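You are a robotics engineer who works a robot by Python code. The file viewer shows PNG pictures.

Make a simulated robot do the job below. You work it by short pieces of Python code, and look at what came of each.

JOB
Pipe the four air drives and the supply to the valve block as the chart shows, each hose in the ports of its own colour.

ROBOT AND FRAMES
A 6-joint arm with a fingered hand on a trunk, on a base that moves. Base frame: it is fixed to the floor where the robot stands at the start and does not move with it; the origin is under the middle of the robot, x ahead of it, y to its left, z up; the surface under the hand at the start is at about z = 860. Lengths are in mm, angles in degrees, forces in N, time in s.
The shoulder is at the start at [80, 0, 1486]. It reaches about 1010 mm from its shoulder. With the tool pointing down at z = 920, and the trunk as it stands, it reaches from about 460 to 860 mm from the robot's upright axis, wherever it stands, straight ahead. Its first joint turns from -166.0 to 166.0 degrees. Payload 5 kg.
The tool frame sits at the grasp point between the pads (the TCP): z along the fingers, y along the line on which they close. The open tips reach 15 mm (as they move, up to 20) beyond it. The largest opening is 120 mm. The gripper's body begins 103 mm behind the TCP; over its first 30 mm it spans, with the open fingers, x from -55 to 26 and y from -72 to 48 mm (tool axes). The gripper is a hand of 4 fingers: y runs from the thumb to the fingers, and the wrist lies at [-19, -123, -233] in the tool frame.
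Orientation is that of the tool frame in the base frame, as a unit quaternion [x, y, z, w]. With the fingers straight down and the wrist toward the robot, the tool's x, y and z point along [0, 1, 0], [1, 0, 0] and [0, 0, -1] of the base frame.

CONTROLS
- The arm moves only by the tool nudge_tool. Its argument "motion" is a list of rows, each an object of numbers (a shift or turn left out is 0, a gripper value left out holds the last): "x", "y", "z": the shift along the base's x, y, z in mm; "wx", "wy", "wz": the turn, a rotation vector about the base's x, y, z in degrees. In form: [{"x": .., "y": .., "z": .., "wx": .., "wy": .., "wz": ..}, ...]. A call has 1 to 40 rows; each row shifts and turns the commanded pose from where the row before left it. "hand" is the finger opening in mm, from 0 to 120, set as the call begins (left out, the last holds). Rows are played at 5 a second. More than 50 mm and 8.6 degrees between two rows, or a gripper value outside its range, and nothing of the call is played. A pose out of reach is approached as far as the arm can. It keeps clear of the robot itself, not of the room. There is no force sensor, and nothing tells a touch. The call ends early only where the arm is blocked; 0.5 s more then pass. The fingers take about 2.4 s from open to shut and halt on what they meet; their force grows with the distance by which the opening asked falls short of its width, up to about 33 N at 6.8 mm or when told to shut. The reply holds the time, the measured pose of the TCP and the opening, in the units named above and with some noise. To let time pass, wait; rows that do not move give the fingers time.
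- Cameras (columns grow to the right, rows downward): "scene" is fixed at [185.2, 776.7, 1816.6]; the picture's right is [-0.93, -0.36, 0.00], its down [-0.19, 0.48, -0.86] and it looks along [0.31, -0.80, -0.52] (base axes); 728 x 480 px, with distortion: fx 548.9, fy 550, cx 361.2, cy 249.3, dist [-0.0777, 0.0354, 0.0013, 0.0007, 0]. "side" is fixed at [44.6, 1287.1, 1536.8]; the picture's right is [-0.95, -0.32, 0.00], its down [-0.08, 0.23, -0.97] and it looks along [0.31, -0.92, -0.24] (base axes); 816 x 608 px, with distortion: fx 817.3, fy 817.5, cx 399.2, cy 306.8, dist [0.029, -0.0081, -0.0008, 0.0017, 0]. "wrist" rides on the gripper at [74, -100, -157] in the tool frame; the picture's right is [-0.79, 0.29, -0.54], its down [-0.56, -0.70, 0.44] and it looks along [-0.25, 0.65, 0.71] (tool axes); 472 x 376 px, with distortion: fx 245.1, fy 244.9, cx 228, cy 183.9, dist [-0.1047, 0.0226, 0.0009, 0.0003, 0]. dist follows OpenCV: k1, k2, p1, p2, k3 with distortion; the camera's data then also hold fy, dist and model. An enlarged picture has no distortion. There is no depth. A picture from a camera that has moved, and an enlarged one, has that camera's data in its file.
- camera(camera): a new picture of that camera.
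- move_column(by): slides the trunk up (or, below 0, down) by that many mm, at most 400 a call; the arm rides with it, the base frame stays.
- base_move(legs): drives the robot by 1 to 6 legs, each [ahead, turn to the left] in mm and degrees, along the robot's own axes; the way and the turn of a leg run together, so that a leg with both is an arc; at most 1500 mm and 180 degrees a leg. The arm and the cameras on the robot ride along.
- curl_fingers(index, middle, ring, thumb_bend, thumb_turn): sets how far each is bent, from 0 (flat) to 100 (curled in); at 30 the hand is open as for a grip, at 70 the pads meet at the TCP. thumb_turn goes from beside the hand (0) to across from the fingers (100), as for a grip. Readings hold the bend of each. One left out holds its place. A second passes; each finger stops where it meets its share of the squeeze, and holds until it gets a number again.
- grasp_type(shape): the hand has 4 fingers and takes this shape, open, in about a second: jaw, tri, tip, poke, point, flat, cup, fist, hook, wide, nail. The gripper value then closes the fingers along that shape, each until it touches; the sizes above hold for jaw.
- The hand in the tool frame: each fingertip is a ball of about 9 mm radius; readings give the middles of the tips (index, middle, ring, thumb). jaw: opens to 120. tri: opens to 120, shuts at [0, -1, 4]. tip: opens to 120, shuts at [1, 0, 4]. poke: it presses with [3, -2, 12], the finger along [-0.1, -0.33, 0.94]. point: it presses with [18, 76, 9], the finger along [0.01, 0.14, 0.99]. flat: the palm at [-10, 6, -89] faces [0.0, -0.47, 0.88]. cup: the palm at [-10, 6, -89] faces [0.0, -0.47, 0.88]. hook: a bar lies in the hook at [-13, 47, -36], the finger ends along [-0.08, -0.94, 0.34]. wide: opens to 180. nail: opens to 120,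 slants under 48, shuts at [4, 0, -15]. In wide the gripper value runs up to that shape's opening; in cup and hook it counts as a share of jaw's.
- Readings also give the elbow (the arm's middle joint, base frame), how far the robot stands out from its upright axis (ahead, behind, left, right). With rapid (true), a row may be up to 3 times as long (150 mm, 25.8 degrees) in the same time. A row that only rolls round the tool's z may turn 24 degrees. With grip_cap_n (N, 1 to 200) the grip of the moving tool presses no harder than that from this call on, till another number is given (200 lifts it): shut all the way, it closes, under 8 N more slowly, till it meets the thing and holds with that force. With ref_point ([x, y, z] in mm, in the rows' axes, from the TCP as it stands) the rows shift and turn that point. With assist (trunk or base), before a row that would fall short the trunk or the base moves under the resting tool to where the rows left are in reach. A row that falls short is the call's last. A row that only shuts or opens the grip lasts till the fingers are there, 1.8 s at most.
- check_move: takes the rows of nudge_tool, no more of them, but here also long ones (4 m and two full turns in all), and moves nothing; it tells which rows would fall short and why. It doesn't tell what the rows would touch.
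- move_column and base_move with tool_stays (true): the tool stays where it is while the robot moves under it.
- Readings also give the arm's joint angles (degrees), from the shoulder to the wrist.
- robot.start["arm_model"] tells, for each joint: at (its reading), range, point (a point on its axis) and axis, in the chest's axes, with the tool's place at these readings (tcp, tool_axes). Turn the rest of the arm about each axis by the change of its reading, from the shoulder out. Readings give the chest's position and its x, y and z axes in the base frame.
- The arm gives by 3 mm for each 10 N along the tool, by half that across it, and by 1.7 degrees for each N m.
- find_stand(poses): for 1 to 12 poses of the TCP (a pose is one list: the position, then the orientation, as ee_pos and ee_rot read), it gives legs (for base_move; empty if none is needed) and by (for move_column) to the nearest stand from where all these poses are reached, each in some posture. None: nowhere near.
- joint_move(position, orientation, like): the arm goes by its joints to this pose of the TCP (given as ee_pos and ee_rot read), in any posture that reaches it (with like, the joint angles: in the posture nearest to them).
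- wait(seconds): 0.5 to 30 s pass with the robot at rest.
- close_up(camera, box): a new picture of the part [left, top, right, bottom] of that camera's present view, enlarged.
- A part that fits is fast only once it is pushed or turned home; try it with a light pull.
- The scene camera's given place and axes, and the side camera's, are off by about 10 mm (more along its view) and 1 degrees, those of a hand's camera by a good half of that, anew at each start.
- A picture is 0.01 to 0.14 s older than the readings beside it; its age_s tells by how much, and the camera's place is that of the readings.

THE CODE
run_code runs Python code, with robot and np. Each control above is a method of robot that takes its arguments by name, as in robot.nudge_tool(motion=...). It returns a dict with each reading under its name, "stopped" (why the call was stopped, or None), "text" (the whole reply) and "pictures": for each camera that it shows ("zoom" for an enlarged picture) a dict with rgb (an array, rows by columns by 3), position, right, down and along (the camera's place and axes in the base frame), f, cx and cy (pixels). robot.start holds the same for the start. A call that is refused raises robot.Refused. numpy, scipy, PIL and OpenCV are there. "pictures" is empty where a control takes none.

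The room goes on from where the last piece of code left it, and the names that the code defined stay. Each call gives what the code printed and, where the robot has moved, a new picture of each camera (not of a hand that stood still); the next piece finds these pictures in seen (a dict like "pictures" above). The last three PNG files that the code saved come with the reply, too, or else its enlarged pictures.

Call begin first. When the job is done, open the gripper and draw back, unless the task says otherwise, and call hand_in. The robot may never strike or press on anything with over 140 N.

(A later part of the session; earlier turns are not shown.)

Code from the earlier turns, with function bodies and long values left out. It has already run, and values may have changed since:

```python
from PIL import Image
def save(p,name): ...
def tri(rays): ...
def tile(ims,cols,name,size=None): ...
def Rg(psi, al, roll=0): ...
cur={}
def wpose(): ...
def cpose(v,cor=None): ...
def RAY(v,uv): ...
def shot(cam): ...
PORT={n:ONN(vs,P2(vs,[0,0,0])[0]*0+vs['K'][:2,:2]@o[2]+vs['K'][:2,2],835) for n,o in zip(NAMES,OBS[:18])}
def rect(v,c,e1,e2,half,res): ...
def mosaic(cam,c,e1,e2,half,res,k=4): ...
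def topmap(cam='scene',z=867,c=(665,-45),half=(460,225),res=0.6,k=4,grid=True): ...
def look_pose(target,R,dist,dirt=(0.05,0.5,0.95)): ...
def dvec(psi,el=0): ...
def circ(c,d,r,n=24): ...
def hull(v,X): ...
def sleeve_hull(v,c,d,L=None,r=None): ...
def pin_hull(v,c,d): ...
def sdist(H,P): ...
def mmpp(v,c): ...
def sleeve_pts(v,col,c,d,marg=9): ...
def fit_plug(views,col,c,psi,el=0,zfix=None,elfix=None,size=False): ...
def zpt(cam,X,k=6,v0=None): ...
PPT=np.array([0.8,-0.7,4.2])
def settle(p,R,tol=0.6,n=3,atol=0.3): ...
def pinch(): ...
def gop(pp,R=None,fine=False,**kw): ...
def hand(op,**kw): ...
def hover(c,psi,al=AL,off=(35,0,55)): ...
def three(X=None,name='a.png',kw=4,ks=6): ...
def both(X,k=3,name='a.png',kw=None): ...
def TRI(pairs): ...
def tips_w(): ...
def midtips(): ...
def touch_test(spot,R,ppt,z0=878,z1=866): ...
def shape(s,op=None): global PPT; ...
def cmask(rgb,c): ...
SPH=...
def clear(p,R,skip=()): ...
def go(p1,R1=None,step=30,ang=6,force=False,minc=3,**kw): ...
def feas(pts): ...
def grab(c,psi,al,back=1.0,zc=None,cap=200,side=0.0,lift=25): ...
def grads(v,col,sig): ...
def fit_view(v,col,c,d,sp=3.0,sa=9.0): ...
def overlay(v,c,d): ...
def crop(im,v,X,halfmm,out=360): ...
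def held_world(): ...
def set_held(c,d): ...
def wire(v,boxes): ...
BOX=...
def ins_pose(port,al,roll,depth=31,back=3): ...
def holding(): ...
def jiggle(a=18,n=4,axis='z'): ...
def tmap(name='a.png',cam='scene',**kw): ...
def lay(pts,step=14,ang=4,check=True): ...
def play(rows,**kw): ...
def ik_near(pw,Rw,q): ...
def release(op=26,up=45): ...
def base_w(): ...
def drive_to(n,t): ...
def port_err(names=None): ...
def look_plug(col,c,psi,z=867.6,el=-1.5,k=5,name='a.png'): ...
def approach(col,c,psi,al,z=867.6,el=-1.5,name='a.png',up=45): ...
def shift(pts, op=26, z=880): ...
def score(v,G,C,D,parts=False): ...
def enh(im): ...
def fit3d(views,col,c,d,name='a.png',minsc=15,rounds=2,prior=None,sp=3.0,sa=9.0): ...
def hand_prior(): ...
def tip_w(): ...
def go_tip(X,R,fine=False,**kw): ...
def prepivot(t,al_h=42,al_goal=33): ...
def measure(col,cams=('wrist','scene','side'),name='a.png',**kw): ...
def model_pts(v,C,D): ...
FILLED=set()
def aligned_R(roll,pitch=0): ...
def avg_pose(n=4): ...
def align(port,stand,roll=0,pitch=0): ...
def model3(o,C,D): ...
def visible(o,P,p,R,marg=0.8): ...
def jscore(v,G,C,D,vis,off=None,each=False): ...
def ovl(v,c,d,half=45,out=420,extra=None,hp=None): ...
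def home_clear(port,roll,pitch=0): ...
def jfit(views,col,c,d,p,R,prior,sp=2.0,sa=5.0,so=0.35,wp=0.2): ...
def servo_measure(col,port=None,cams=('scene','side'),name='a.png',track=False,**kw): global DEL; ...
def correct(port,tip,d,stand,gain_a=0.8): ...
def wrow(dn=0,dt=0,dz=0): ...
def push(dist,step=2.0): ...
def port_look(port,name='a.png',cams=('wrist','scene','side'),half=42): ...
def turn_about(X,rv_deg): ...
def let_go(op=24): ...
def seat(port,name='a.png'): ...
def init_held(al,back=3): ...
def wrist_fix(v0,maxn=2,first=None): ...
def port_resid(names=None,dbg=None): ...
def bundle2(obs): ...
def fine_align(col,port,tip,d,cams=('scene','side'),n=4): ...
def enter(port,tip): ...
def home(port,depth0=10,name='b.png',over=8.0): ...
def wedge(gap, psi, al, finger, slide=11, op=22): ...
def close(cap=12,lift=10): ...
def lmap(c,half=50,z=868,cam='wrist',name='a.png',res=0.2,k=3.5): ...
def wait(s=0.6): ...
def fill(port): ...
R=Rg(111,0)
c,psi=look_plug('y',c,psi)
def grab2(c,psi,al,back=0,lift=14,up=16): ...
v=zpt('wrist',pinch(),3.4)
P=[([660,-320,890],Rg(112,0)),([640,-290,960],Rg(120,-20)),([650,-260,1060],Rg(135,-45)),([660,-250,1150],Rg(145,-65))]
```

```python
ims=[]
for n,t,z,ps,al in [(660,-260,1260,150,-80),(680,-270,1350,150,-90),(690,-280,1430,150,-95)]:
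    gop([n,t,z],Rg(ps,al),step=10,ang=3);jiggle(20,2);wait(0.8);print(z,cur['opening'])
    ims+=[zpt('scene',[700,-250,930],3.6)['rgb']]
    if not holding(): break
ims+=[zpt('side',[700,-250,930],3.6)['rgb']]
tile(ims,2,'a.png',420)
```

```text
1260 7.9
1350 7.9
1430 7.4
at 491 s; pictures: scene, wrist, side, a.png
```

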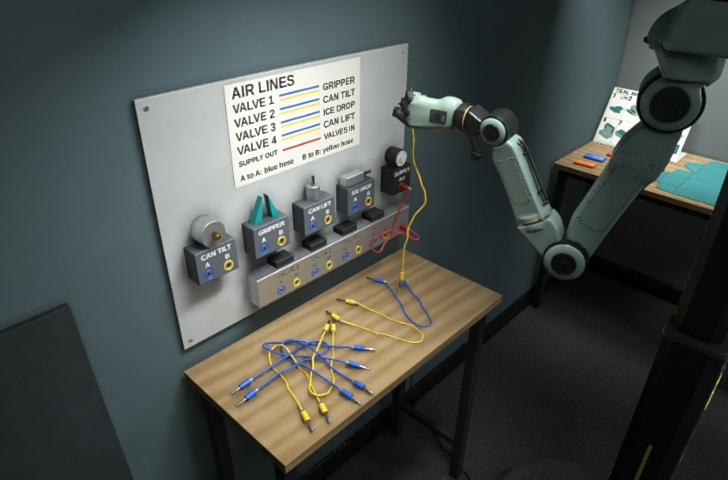

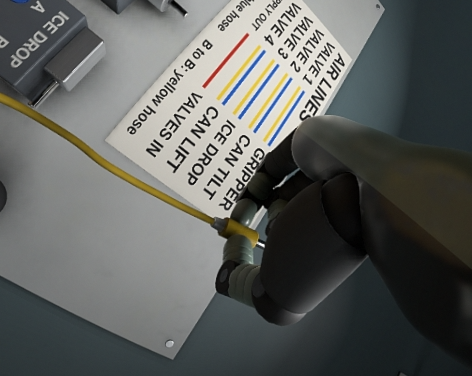

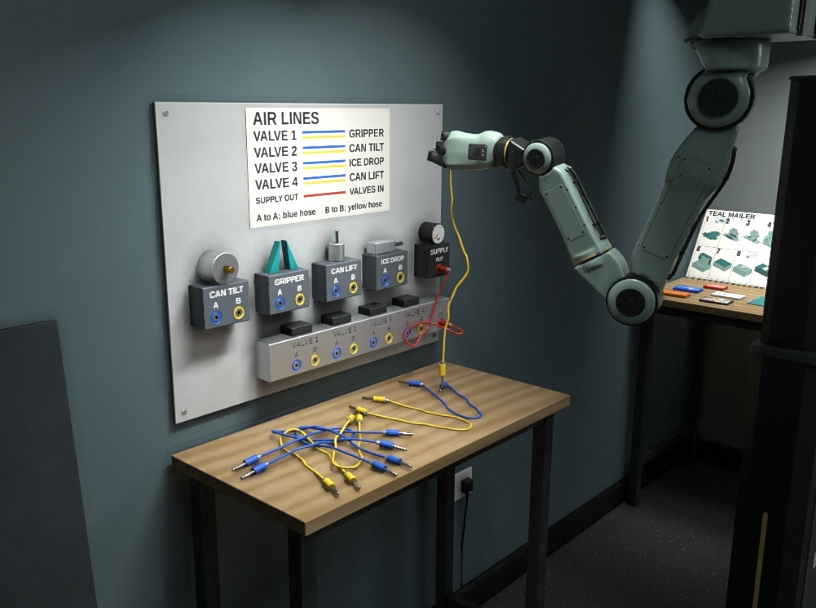

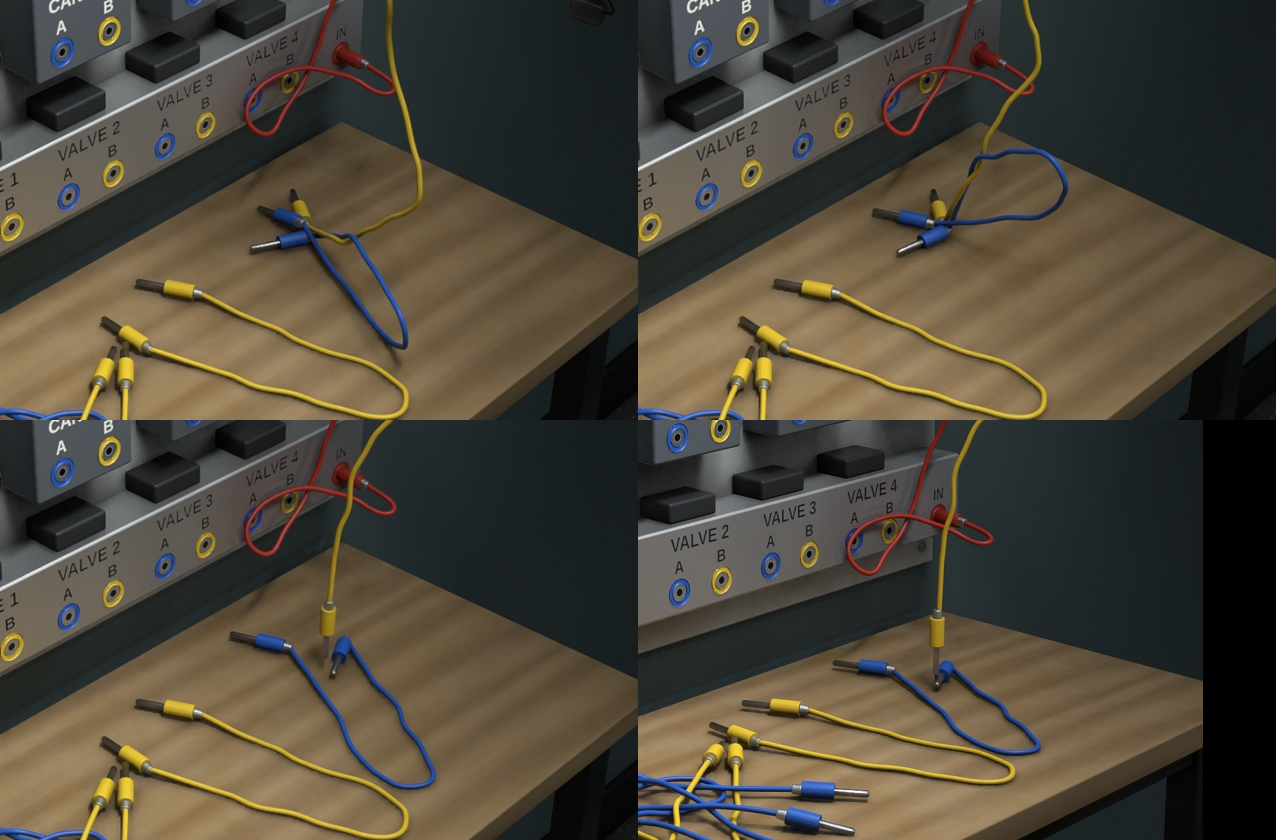

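```python
def fullv(cam): return shot(cam)
vsC,vsS=fullv('scene'),fullv('side')
print(TRI([(vsC,(426,200)),(vsS,(468,273))]),TRI([(vsC,(402,277)),(vsS,(442,371))]),pinch())
tmap(c=(660,-230),half=(250,200),res=0.6)
```

```text
(array([ 680.712, -351.455, 1150.043]), array([1.02, 1.02])) (array([ 692.313, -273.858,  919.681]), array([1.37, 1.37])) [ 689.132 -278.12  1432.825]
at 492 s; pictures: a.png
```

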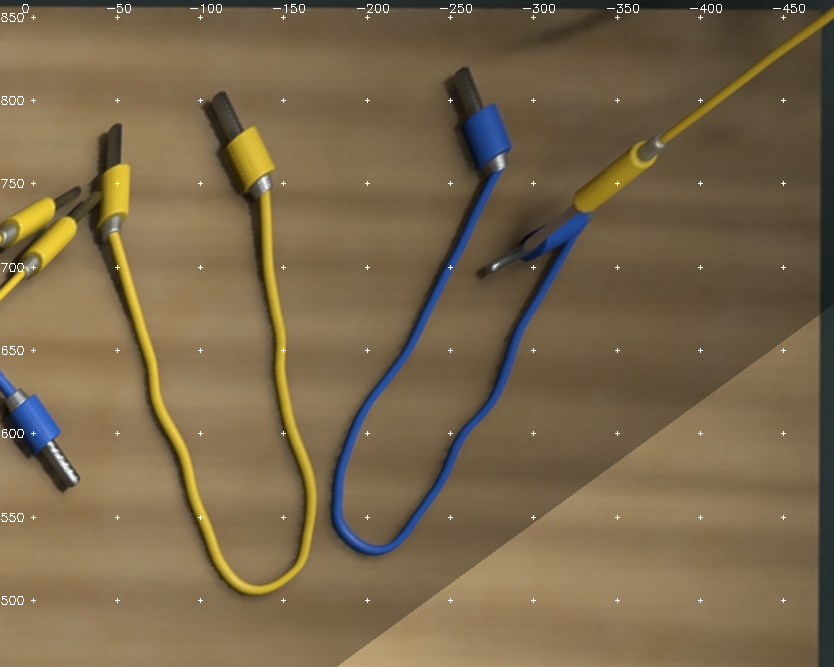

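```python
P1=[([695,-380,1440],Rg(150,-95))]
P2=[([695,-380,1415],Rg(150,-95)),([640,-390,1345],Rg(150,-80)),([600,-380,1200],Rg(135,-50)),([570,-360,1050],Rg(110,-15))]
P3=[([545,-345,940],Rg(50,0)),([528,-335,885],Rg(-20,0))]
feas(P1+P2+P3)
lay(P1,step=8);wait(2);lay(P2,step=12);wait()
a=both([620,-400,920],3.6,'a.png')
```

```text
[ 695 -380 1440] margin 7 jump 6 [  2.  13.   0. 140.  11. -59. -98.] (154.2, 'iPIP', 'panel')
[ 695 -380 1415] margin 9 jump 5 [  2.   9.   0. 138.  11. -54. -99.] (154.2, 'iPIP', 'panel')
[ 640 -390 1345] margin 3 jump 3 [  5.   2.   0. 144.  14. -65. -92.] (168.3, 'iPIP', 'panel')
[ 600 -380 1200] margin 3 jump 6 [ -1.  -3.   0. 139.  -2. -77. -62.] (171.6, 'rPIP', 'sup')
[ 570 -360 1050] margin 10 jump 5 [  1.  -6.   0. 123.   1. -78. -26.] (144.4, 'rPIP', 'plugsup')
[ 545 -345  940] margin 9 jump 8 [-15.  -8.   0. 107. -30. -78.  56.] (98.2, 'rPIP', 'table')
[ 528 -335  885] margin 5 jump 7 [ -20.   10.    0.   77.  -29. -110.  125.] (43.2, 'rPIP', 'table')
Traceback (most recent call last):
  File "code85", line 7, in <module>
    a=both([620,-400,920],3.6,'a.png')
  File "code23", line 3, in both
    vs_=[zpt('scene',X,k),zpt('side',X,k)]
         ~~~^^^^^^^^^^^^^
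  File "code16", line 52, in zpt
    v0=v0 or shot(cam);return zat(cam,P2(v0,X)[0],k)
                                      ~~^^^^^^
TypeError: 'list' object is not callable
at 506 s; pictures: scene, wrist, side
```

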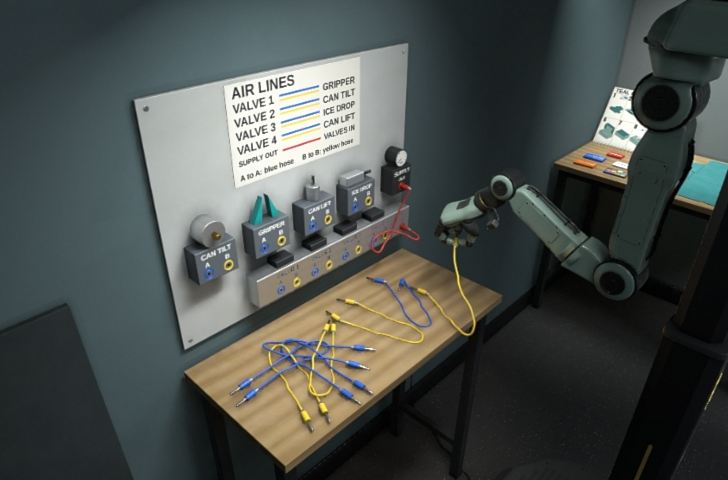

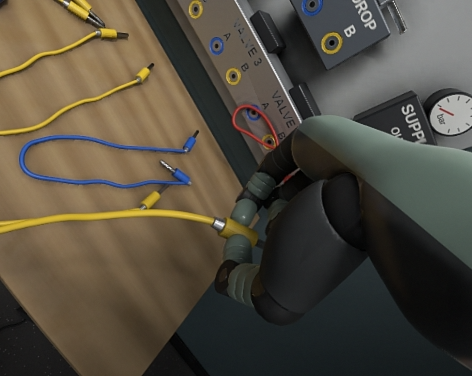

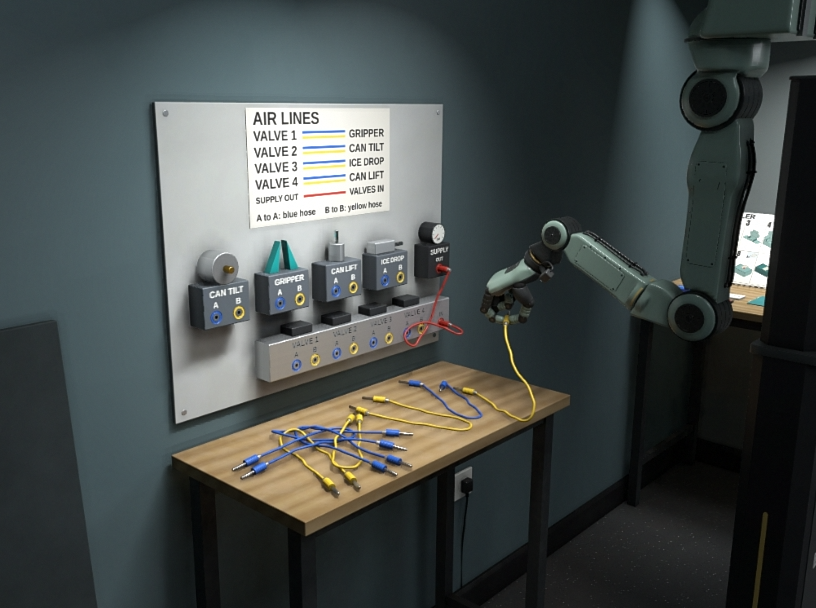

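```python
def P2(v,X,cor=None):
    o,M=cpose(v,cor);c=(np.atleast_2d(X)-o)@M
    x=c[:,0]/c[:,2];y=c[:,1]/c[:,2];k1,k2,p1,p2,k3=v['d'];r2=x*x+y*y;g=1+k1*r2+k2*r2*r2+k3*r2**3
    xd=x*g+2*p1*x*y+p2*(r2+2*x*x);yd=y*g+p1*(r2+2*y*y)+2*p2*x*y
    K=v['K'];out=np.stack([K[0,0]*xd+K[0,2],K[1,1]*yd+K[1,2]],1);out[c[:,2]<=0]=-1e5
    return out
W_=[([610,-420,960],Rg(130,0)),([632,-432,885],Rg(150,0))]
feas(W_);lay(W_,step=12);gop([632,-432,871],step=4,fine=True);hand(26,grip_cap_n=200);play([dict(z=10)]*4+[{}])
gop([560,-330,980],Rg(90,10));wait()
tmap(c=(640,-230),half=(260,220),res=0.6)
```

```text
[ 610 -420  960] margin 14 jump 8 [ 20.   7.   0.  93.  32. -82. -60.] (99.0, 'rMCP', 'plugIN')
[ 632 -432  885] margin 28 jump 8 [ 21.  18.   0.  66.  37. -80. -87.] (43.2, 'rPIP', 'table')
opening 25.9 [3.7, 22.1, -14.8] [2.1, -23.4, -16.2]
at 519 s; pictures: scene, wrist, side, a.png
```

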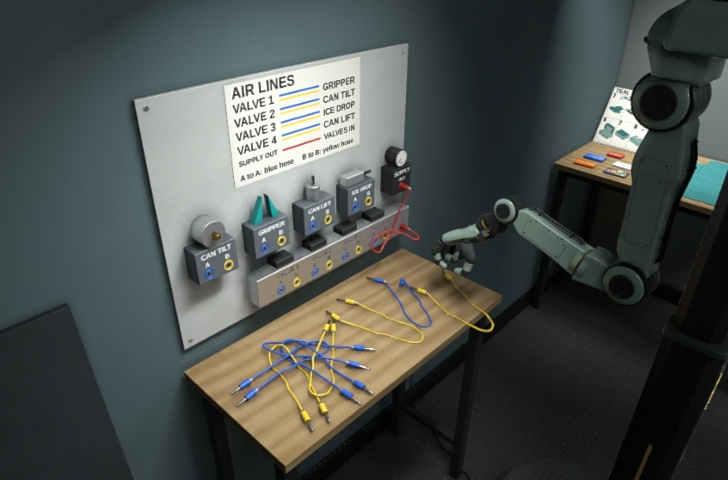

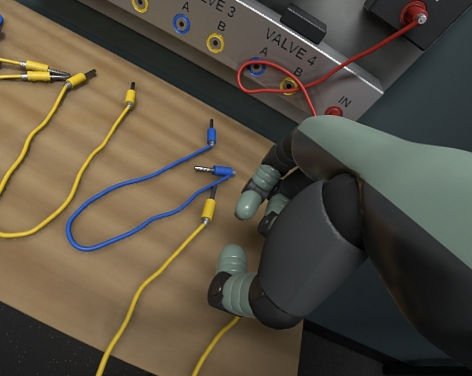

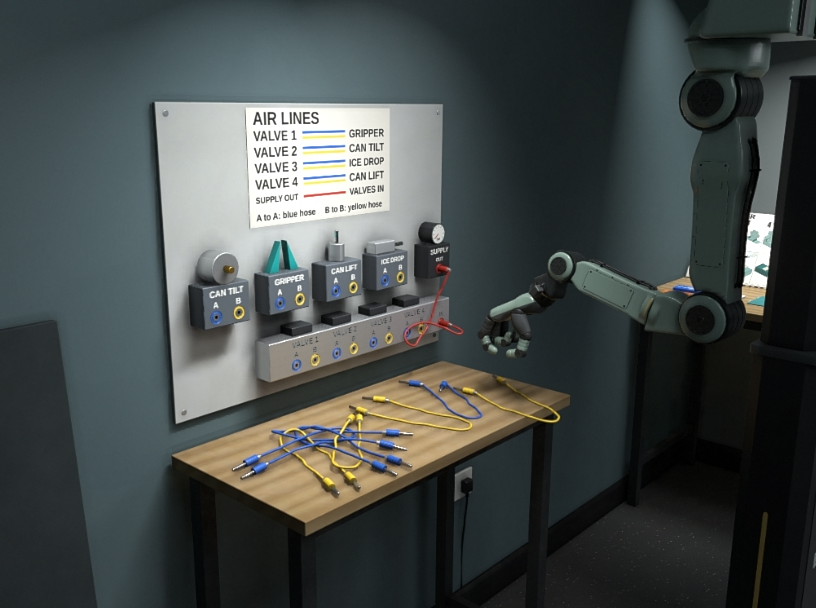

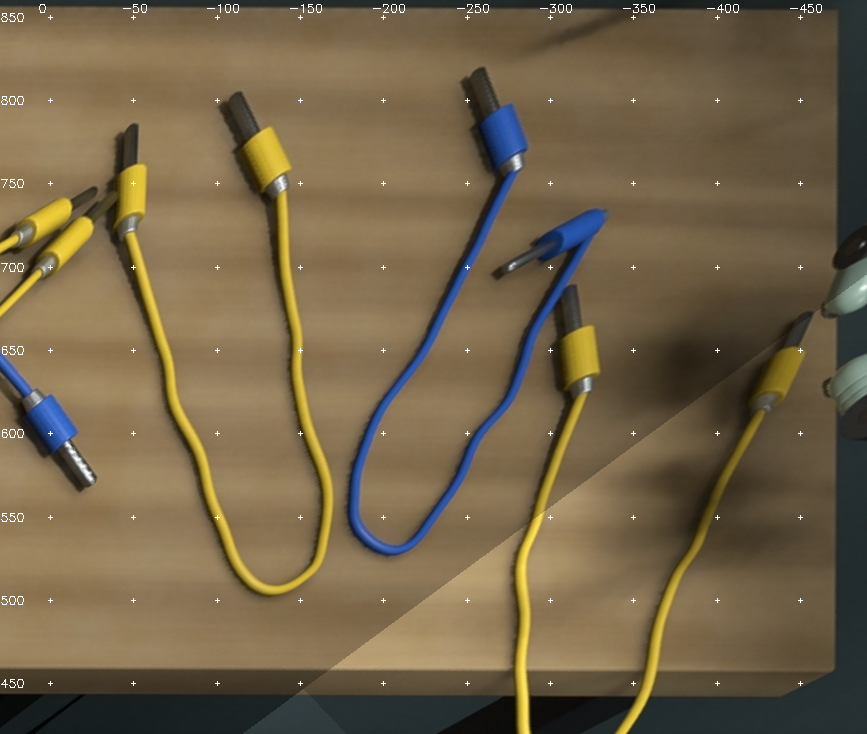

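```python
import inspect
print(pinch(), base_w(), FILLED)
three()
```

```text
[ 561.819 -330.293  980.519] (np.float64(44.9625901540727), np.float64(-365.239819141666), np.float64(-0.34095276004534014)) {'sup', 'IN'}
at 519 s; pictures: a.png
```

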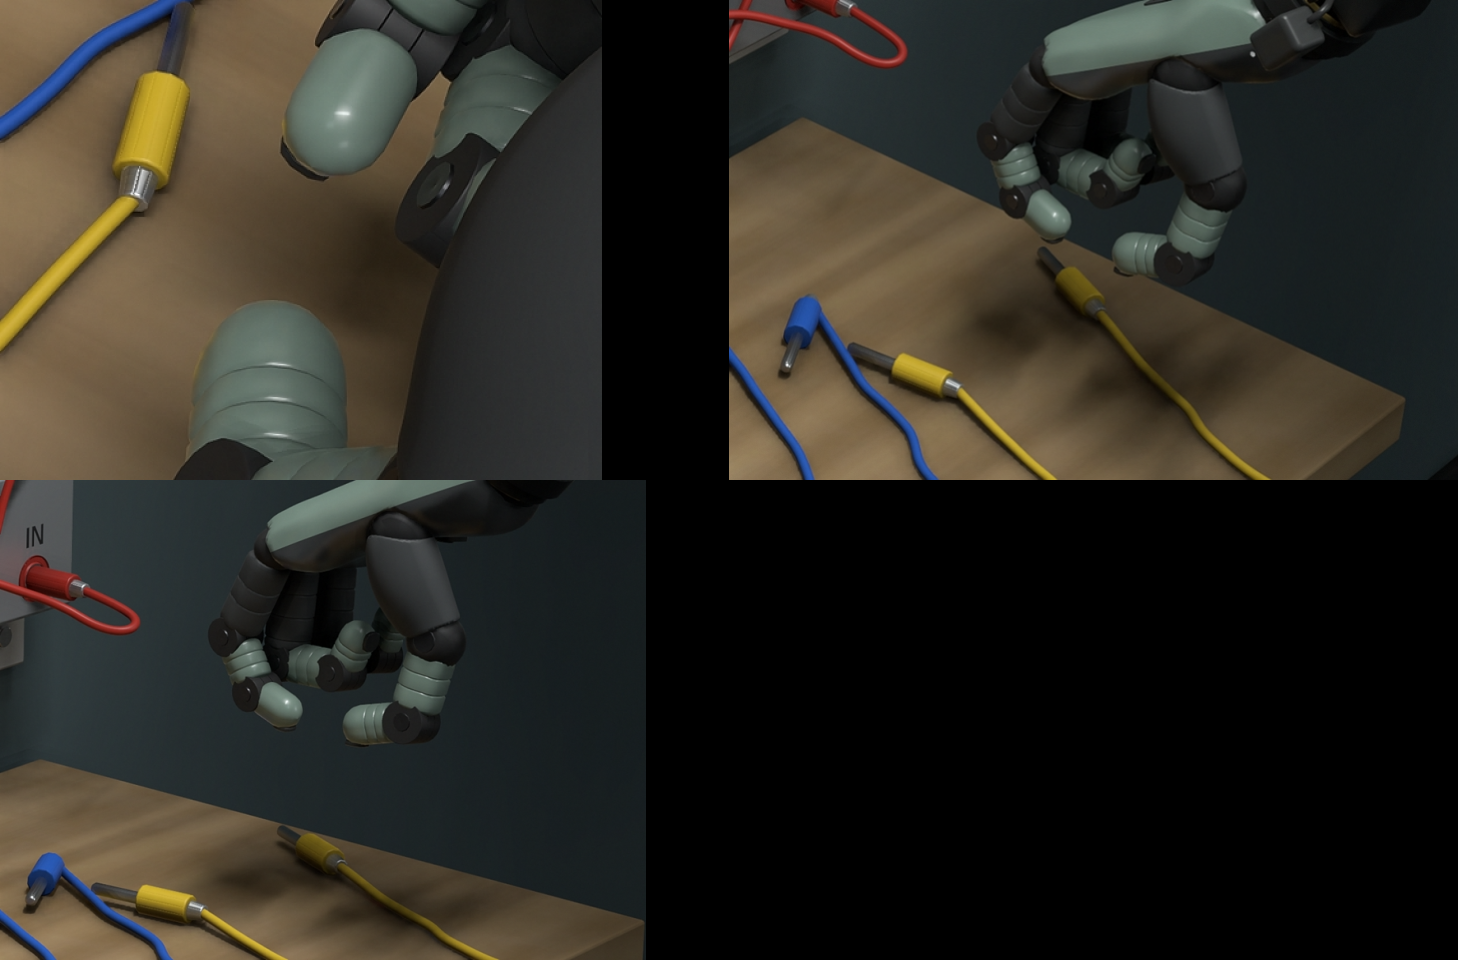

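```python
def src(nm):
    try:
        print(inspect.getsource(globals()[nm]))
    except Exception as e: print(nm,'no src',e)
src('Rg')
both(np.array([780,-360,1030]),3,'a.png')
s=robot.camera(camera='scene')['pictures']['scene']['rgb']; s2=robot.camera(camera='side')['pictures']['side']['rgb']
save(tile([s,s2],2),'b.png') if False else None
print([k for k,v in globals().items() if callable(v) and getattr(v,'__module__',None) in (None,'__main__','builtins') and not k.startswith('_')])
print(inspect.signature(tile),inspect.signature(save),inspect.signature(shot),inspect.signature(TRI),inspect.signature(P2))
```

```text
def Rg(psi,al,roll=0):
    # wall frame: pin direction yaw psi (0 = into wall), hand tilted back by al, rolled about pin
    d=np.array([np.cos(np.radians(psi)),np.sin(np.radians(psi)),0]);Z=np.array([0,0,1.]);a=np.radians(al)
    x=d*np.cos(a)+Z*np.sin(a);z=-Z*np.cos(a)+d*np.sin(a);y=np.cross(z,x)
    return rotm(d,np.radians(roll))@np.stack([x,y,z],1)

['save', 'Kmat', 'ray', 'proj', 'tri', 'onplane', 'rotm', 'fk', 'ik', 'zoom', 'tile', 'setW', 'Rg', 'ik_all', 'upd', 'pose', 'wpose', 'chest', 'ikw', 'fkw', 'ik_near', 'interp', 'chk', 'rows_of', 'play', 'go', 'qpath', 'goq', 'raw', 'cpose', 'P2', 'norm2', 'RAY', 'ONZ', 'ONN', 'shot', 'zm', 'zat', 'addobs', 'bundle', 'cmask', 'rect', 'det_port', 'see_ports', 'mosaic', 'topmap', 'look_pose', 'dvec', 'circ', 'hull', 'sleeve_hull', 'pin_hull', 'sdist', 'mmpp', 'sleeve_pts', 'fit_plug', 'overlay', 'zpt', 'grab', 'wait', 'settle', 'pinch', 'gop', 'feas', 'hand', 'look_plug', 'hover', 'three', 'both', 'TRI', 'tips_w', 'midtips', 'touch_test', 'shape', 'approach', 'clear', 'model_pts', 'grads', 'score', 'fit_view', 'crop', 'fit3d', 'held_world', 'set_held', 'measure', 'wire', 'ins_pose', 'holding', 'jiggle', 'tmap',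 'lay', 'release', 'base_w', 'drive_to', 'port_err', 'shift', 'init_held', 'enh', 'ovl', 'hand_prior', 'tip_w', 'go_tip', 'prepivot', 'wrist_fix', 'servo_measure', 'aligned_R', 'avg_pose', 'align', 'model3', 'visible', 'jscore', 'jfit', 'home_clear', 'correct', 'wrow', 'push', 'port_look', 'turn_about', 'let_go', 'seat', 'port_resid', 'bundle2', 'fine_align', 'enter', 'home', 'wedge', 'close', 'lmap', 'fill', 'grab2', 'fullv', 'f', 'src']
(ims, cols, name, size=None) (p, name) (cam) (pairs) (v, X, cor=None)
at 519 s; pictures: a.png
```

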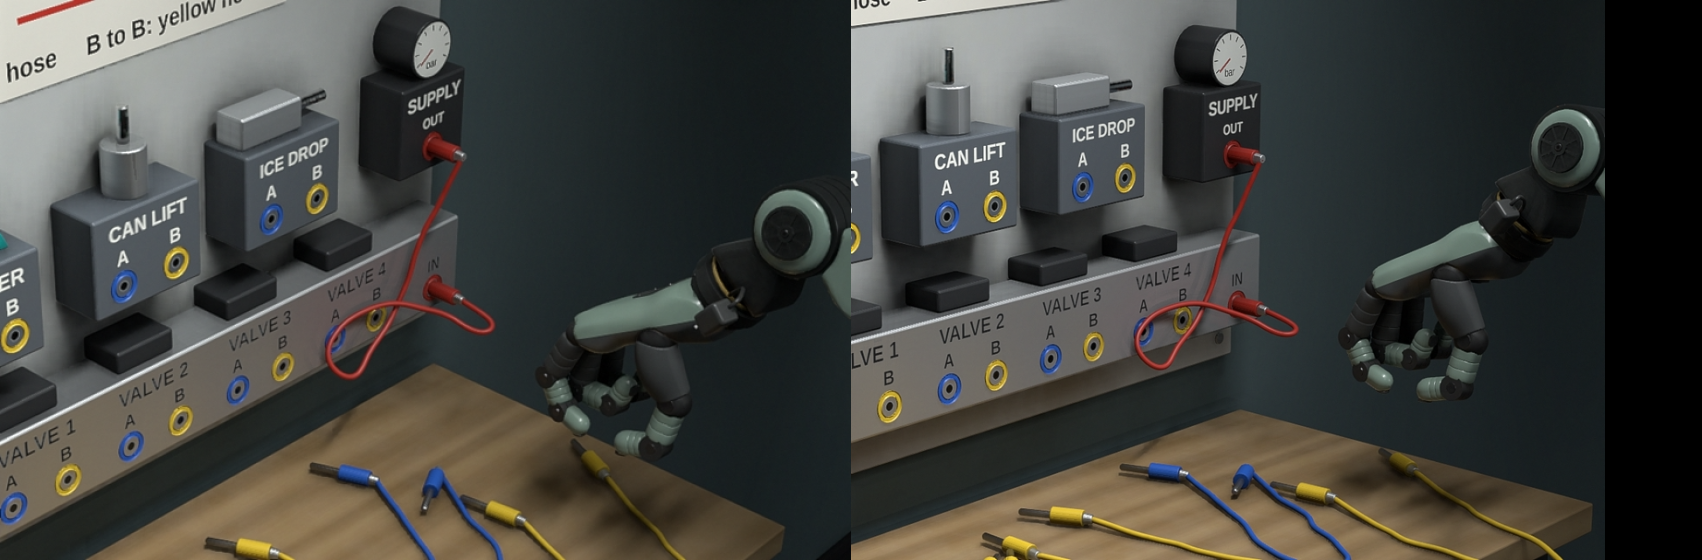

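```python
R=Rg(10,35,0)
p=look_pose([790,-350,1020],R,330)
print(p+R@PPT,clear(p,R))
feas([([600,-330,1050],Rg(50,20)),(p+R@PPT,R)])
for al in (35,45,55):
    for ps in (-10,10,30,60,90):
        R=Rg(ps,al);d=R@np.array([-0.25,0.65,0.71]);print(al,ps,d.round(2))
```

```text
[ 626.621 -324.148 1094.217] (147.9, 'iPIP', 'plugsup')
[ 600 -330 1050] margin 9 jump 8 [ -8.  -6.   0. 120. -15. -76.  53.] (138.4, 'iPIP', 'plugsup')
[ 627. -324. 1094.] margin 12 jump 7 [-22.   1.   0. 116. -43. -90. 104.] (137.8, 'iPIP', 'plugsup')
35 -10 [ 0.09 -0.68 -0.72]
35 10 [ 0.31 -0.6  -0.72]
35 30 [ 0.5  -0.46 -0.72]
35 60 [ 0.66 -0.15 -0.72]
35 90 [ 0.65  0.2  -0.72]
45 -10 [ 0.21 -0.7  -0.68]
45 10 [ 0.43 -0.58 -0.68]
45 30 [ 0.61 -0.4  -0.68]
45 60 [ 0.73 -0.04 -0.68]
45 90 [ 0.65  0.33 -0.68]
55 -10 [ 0.32 -0.72 -0.61]
55 10 [ 0.54 -0.56 -0.61]
55 30 [ 0.7  -0.34 -0.61]
55 60 [ 0.78  0.05 -0.61]
55 90 [ 0.65  0.44 -0.61]
at 519 s; pictures: none, as the robot has not moved
```

```python
R=Rg(60,50,0)
p=look_pose([790,-350,1020],R,330,dirt=(-0.15,0.6,0.78))
print(p+R@PPT,clear(p,R))
feas([(p+R@PPT,R)])
lay([(p+R@PPT,R)],step=25,ang=6);wait(0.5)
vw=zpt('wrist',[790,-350,1030],1.8);vs=zpt('scene',[780,-360,1030],5);vd=zpt('side',[780,-360,1030],5)
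Image.fromarray(vw['rgb']).save('a.png');Image.fromarray(vs['rgb']).save('b.png');print(vw['rgb'].shape,vs['rgb'].shape)
```

```text
[ 652.545 -389.664 1079.767] (85.4, 'iPIP', 'plugsup')
[ 653. -390. 1080.] margin 10 jump 4 [ 20.  -4.   0. 110.  36. -58.  23.] (85.4, 'iPIP', 'plugsup')
(376, 472, 3) (479, 728, 3)
at 522 s; pictures: scene, wrist, side, a.png, b.png
```

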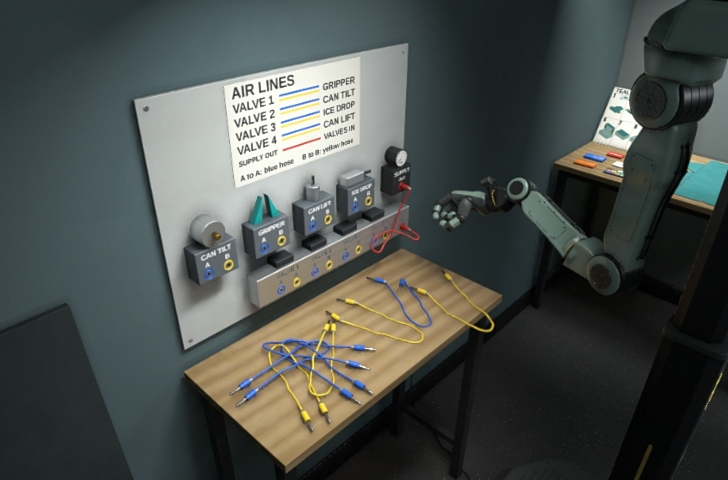

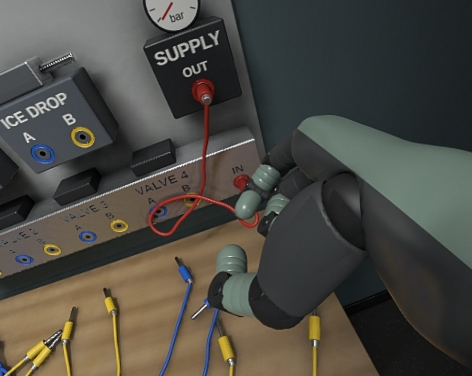

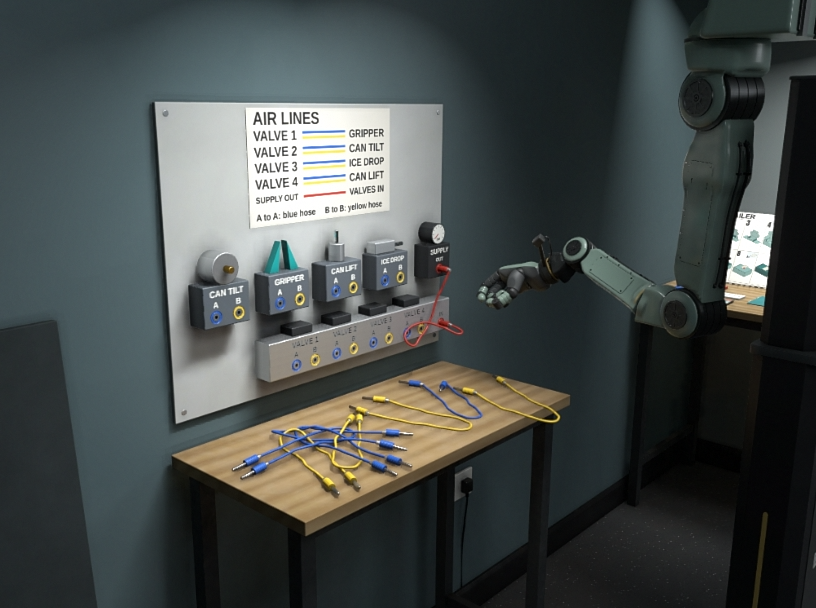

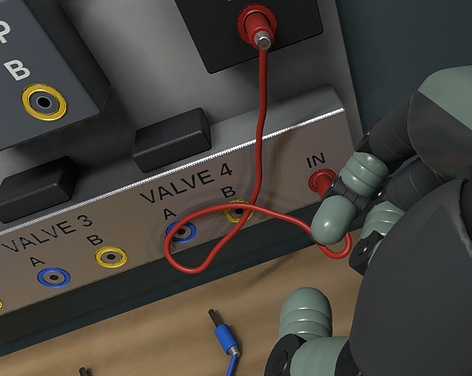

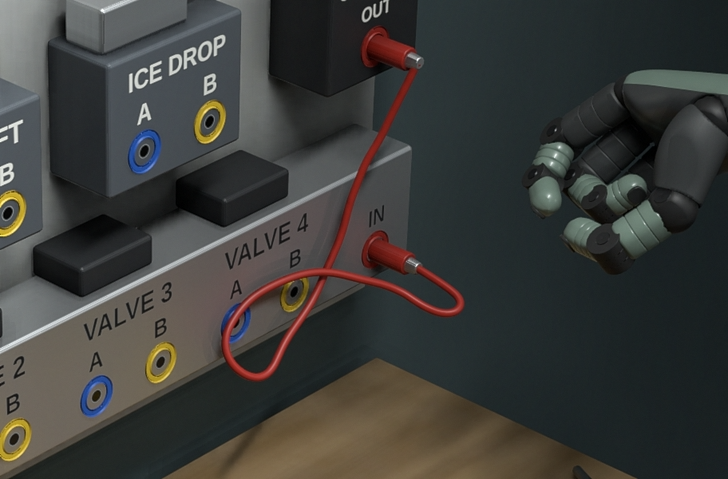

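```python
def dens(P,n):
    P=np.array(P,float);s=np.r_[0,np.cumsum(np.linalg.norm(np.diff(P,axis=0),axis=1))];u=np.linspace(0,s[-1],n)
    return np.stack([np.interp(u,s,P[:,i]) for i in range(P.shape[1])],1)
def curve3(v1,A,v2,B,n=120):
    A=dens(A,n);B=dens(B,n);ra=[RAY(v1,a) for a in A];rb=[RAY(v2,b) for b in B]
    o1=ra[0][0];o2=rb[0][0];D1=np.array([r[1] for r in ra]);D2=np.array([r[1] for r in rb])
    N=np.cross(D1[:,None],D2[None]);C=np.abs(N@(o2-o1))/np.linalg.norm(N,axis=2)
    S=np.full((n,n),1e9);S[0,0]=C[0,0];bk={}
    for i in range(n):
        for j in range(n):
            if i==j==0: continue
            c=[(S[i-a,j-b]+C[i,j]+(0.6 if a!=b else 0),(i-a,j-b)) for a,b in((1,1),(1,0),(0,1)) if i>=a and j>=b];S[i,j],bk[i,j]=min(c)
    k=(n-1,n-1);out=[]
    while k!=(0,0): out.append(tri([ra[k[0]],rb[k[1]]])[0]);k=bk[k]
    return np.array(out[::-1])
A=[(415,70),(390,120),(360,180),(340,240),(325,275),(300,320),(280,350),(270,372),(255,377),(235,365),(225,340),(238,305),(275,283),(320,272),(370,282),(410,298),(445,314),(462,305)]
B=[(263,50),(262,110),(258,180),(250,210),(225,240),(205,265),(192,272),(175,265),(165,245),(178,222),(205,211),(240,207),(280,216),(310,232),(330,255),(345,252),(349,238)]
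X=curve3(vs,A,vw,B);print(dens(X,26).round())
```

```text
[[ 780. -400. 1129.]
 [ 784. -394. 1112.]
 [ 789. -389. 1094.]
 [ 793. -382. 1077.]
 [ 797. -376. 1060.]
 [ 799. -370. 1042.]
 [ 800. -363. 1025.]
 [ 800. -353. 1010.]
 [ 801. -344.  995.]
 [ 798. -327.  986.]
 [ 795. -311.  977.]
 [ 791. -295.  968.]
 [ 787. -278.  966.]
 [ 796. -265.  973.]
 [ 806. -264.  989.]
 [ 811. -278. 1000.]
 [ 811. -296. 1004.]
 [ 804. -309. 1011.]
 [ 798. -326. 1011.]
 [ 794. -343. 1008.]
 [ 786. -358. 1002.]
 [ 778. -372.  995.]
 [ 766. -385.  987.]
 [ 750. -393.  982.]
 [ 737. -403.  982.]
 [ 745. -415.  979.]]
at 522 s; pictures: none, as the robot has not moved
```

```python
gop([640,-330,1060],Rg(30,45));shape('tip',24)
R=Rg(0,45);G=np.array([795,-267,974.])
feas([(G+[-40,0,25],R),(G,R)])
gop(G+[-35,0,22],R,fine=True);wait(0.5)
vv=three(G,kw=3.5)
print([P2(v,G).round() for v in vv],[v['rgb'].shape for v in vv])
```

```text
opening 22.3 [1.6, 20.8, 5.0] [-0.1, -22.4, 4.3]
[ 755. -267.  999.] margin 12 jump 9 [-26.  17.   0.  76. -54. -78. 137.] (82.9, 'iPIP', 'valve')
[ 795. -267.  974.] margin 30 jump 8 [-25.  24.   0.  62. -55. -72. 142.] (42.9, 'iPIP', 'valve')
[array([[240., 182.]]), array([[364., 240.]]), array([[408., 303.]])] [(376, 472, 3), (479, 728, 3), (606, 816, 3)]
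at 531 s; pictures: scene, wrist, side, a.png
```

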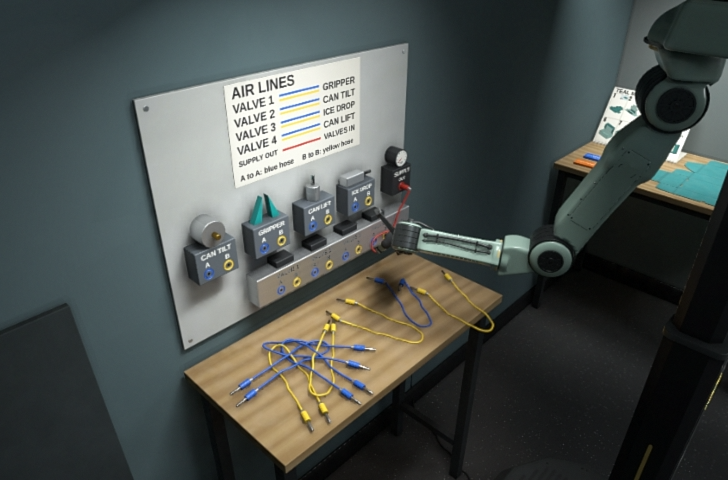

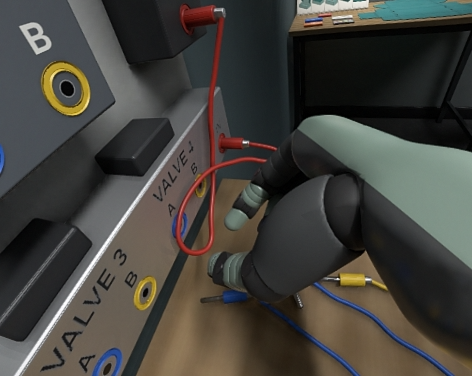

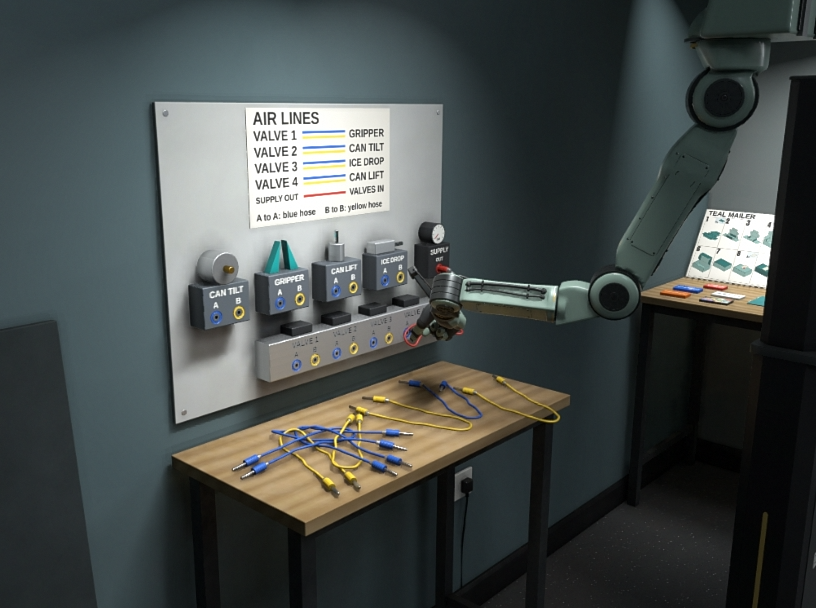

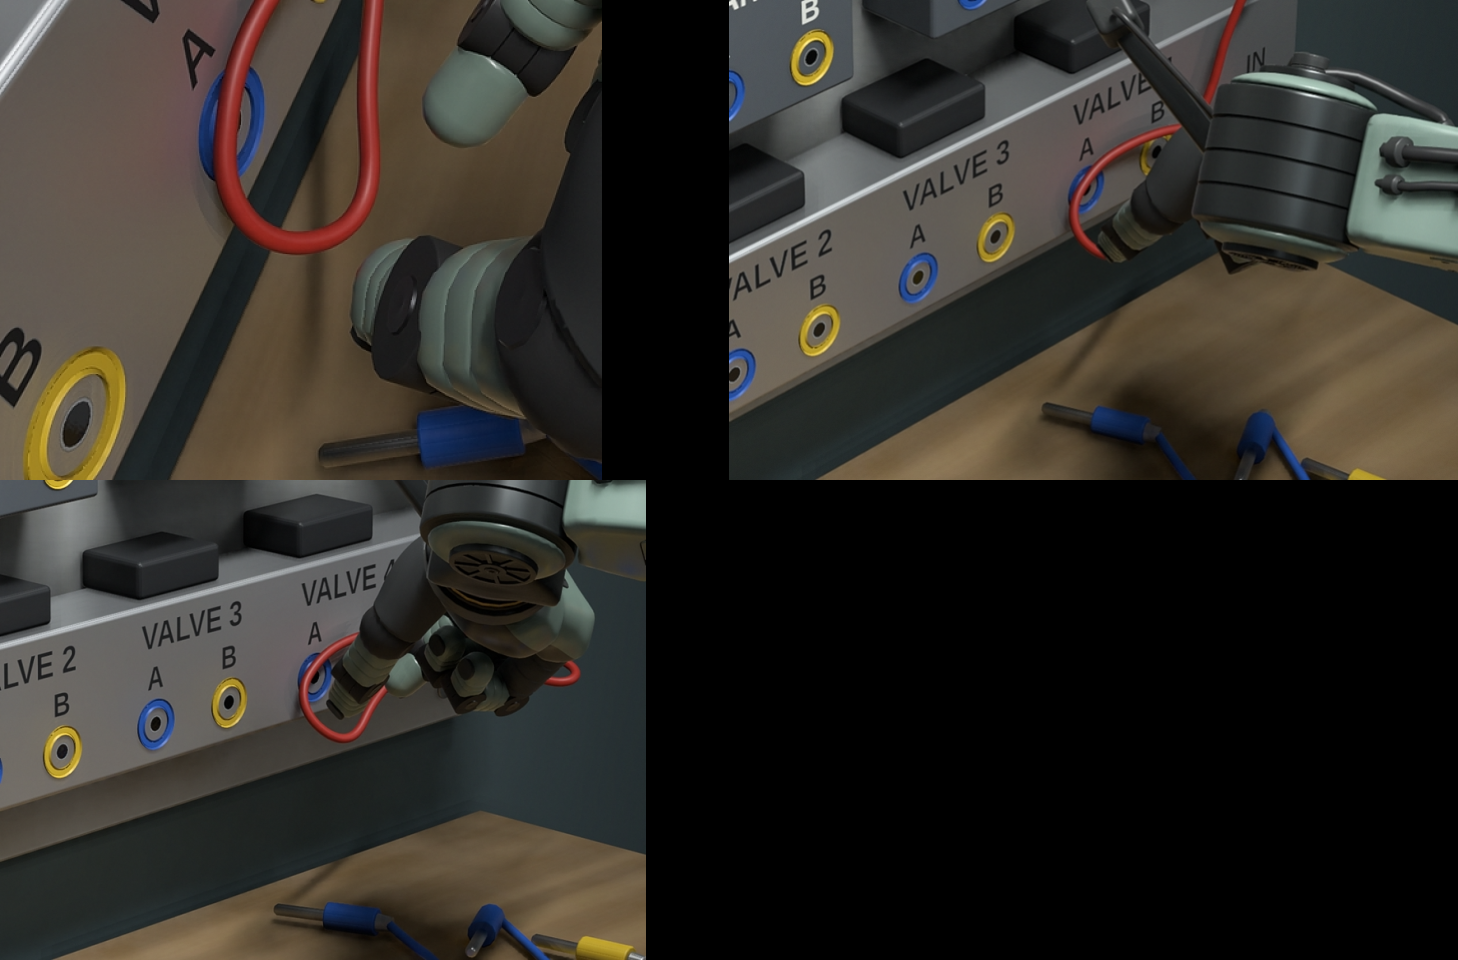

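```python
G=np.array([796.5,-265.5,972.])
gop(G,R,step=8,fine=True);wait(0.3)
v1=zpt('wrist',G,3.5)
close(6,0)
vv=three(G,kw=3.5,name=None);tile([v1['rgb'],vv[0]['rgb'],vv[1]['rgb'],vv[2]['rgb']],2,'a.png',480)
```

```text
closed 0.2 [2.0, 5.2, 4.9] [0.5, -12.6, 5.5]
at 538 s; pictures: scene, wrist, side, a.png
```

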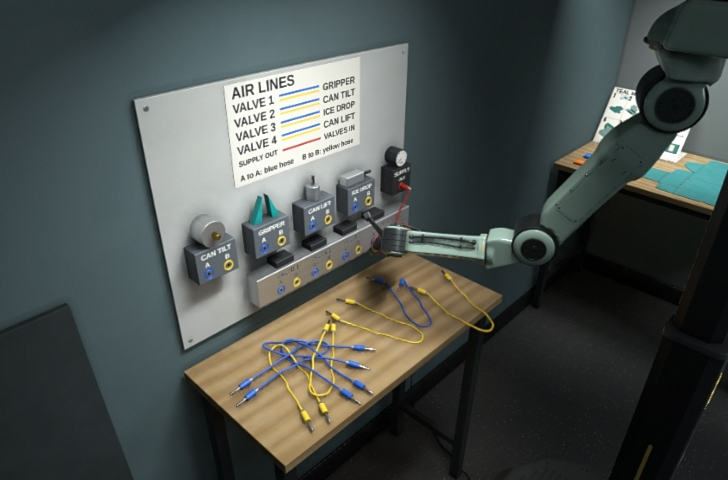

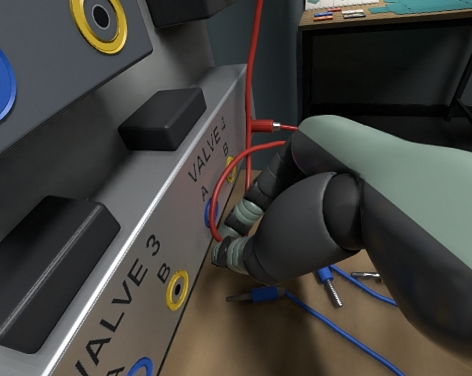

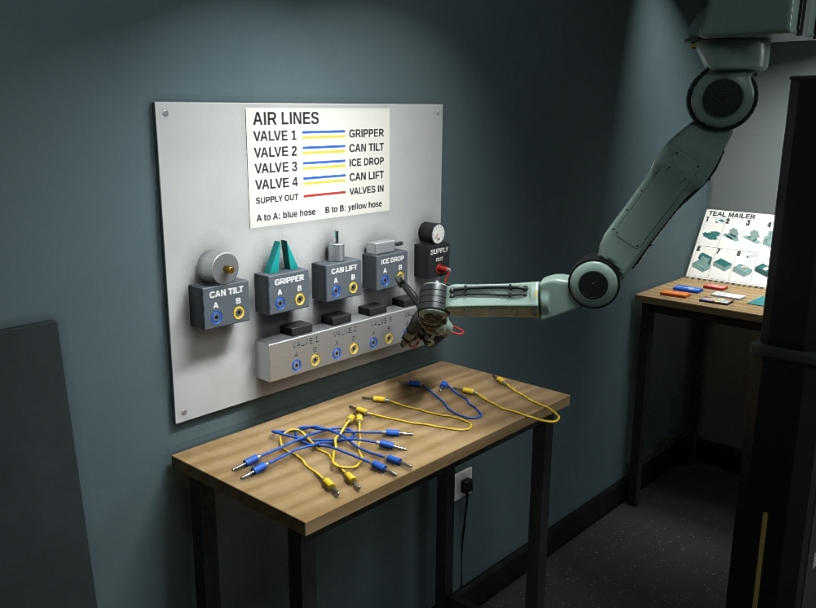

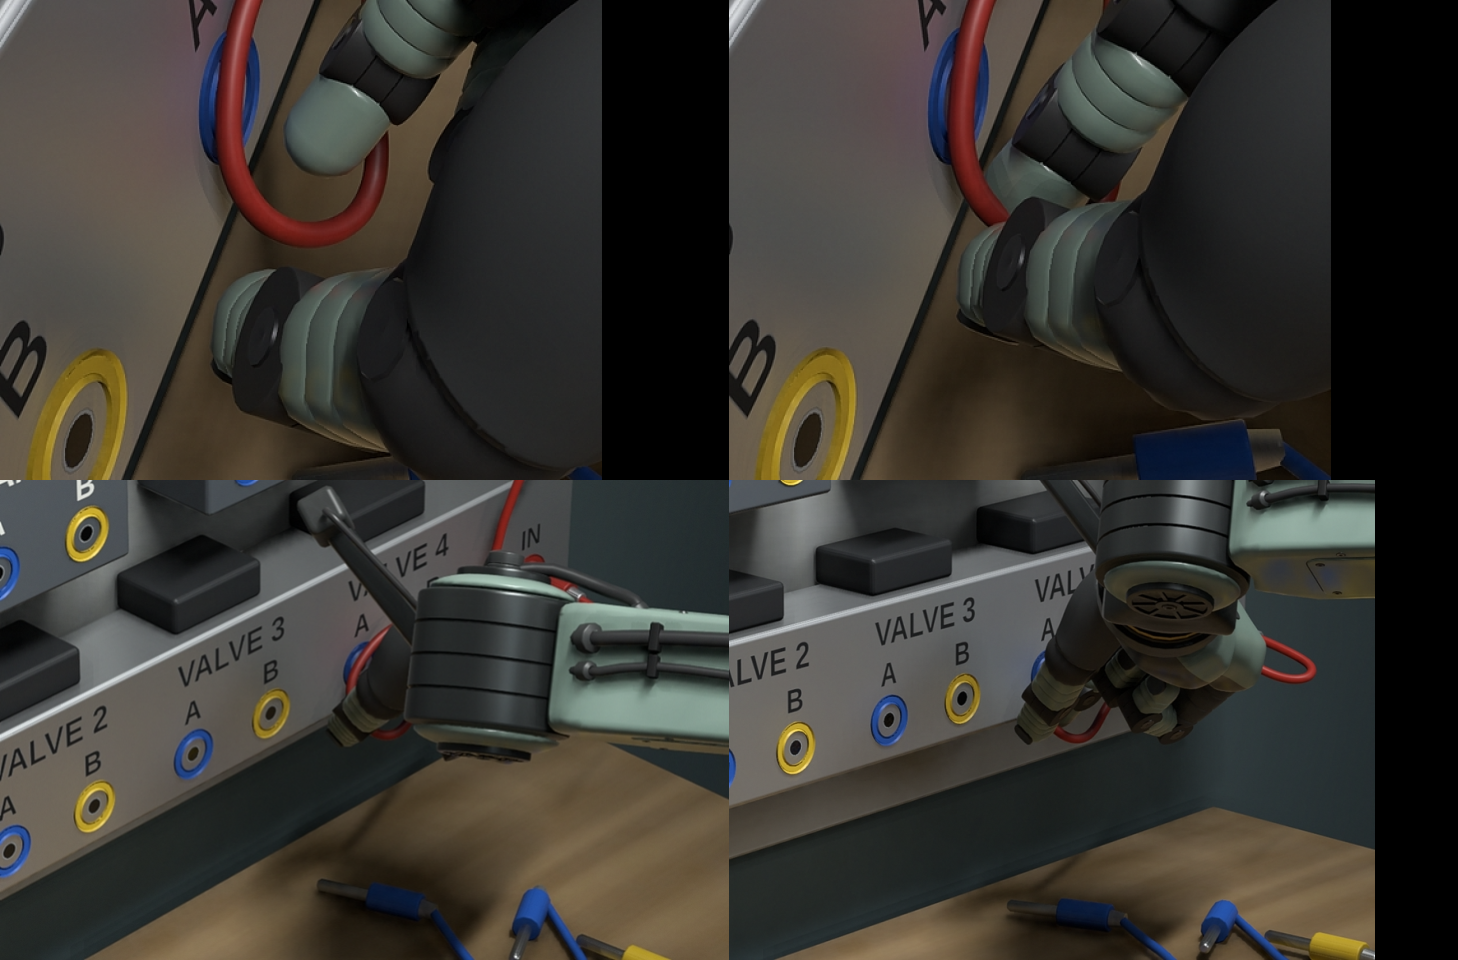

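```python
gop(G+[-30,-3,4],R,step=6);wait(0.4);print(cur['opening'])
vv=three(None,kw=3.5)
```

```text
0.2
at 540 s; pictures: scene, wrist, side, a.png
```

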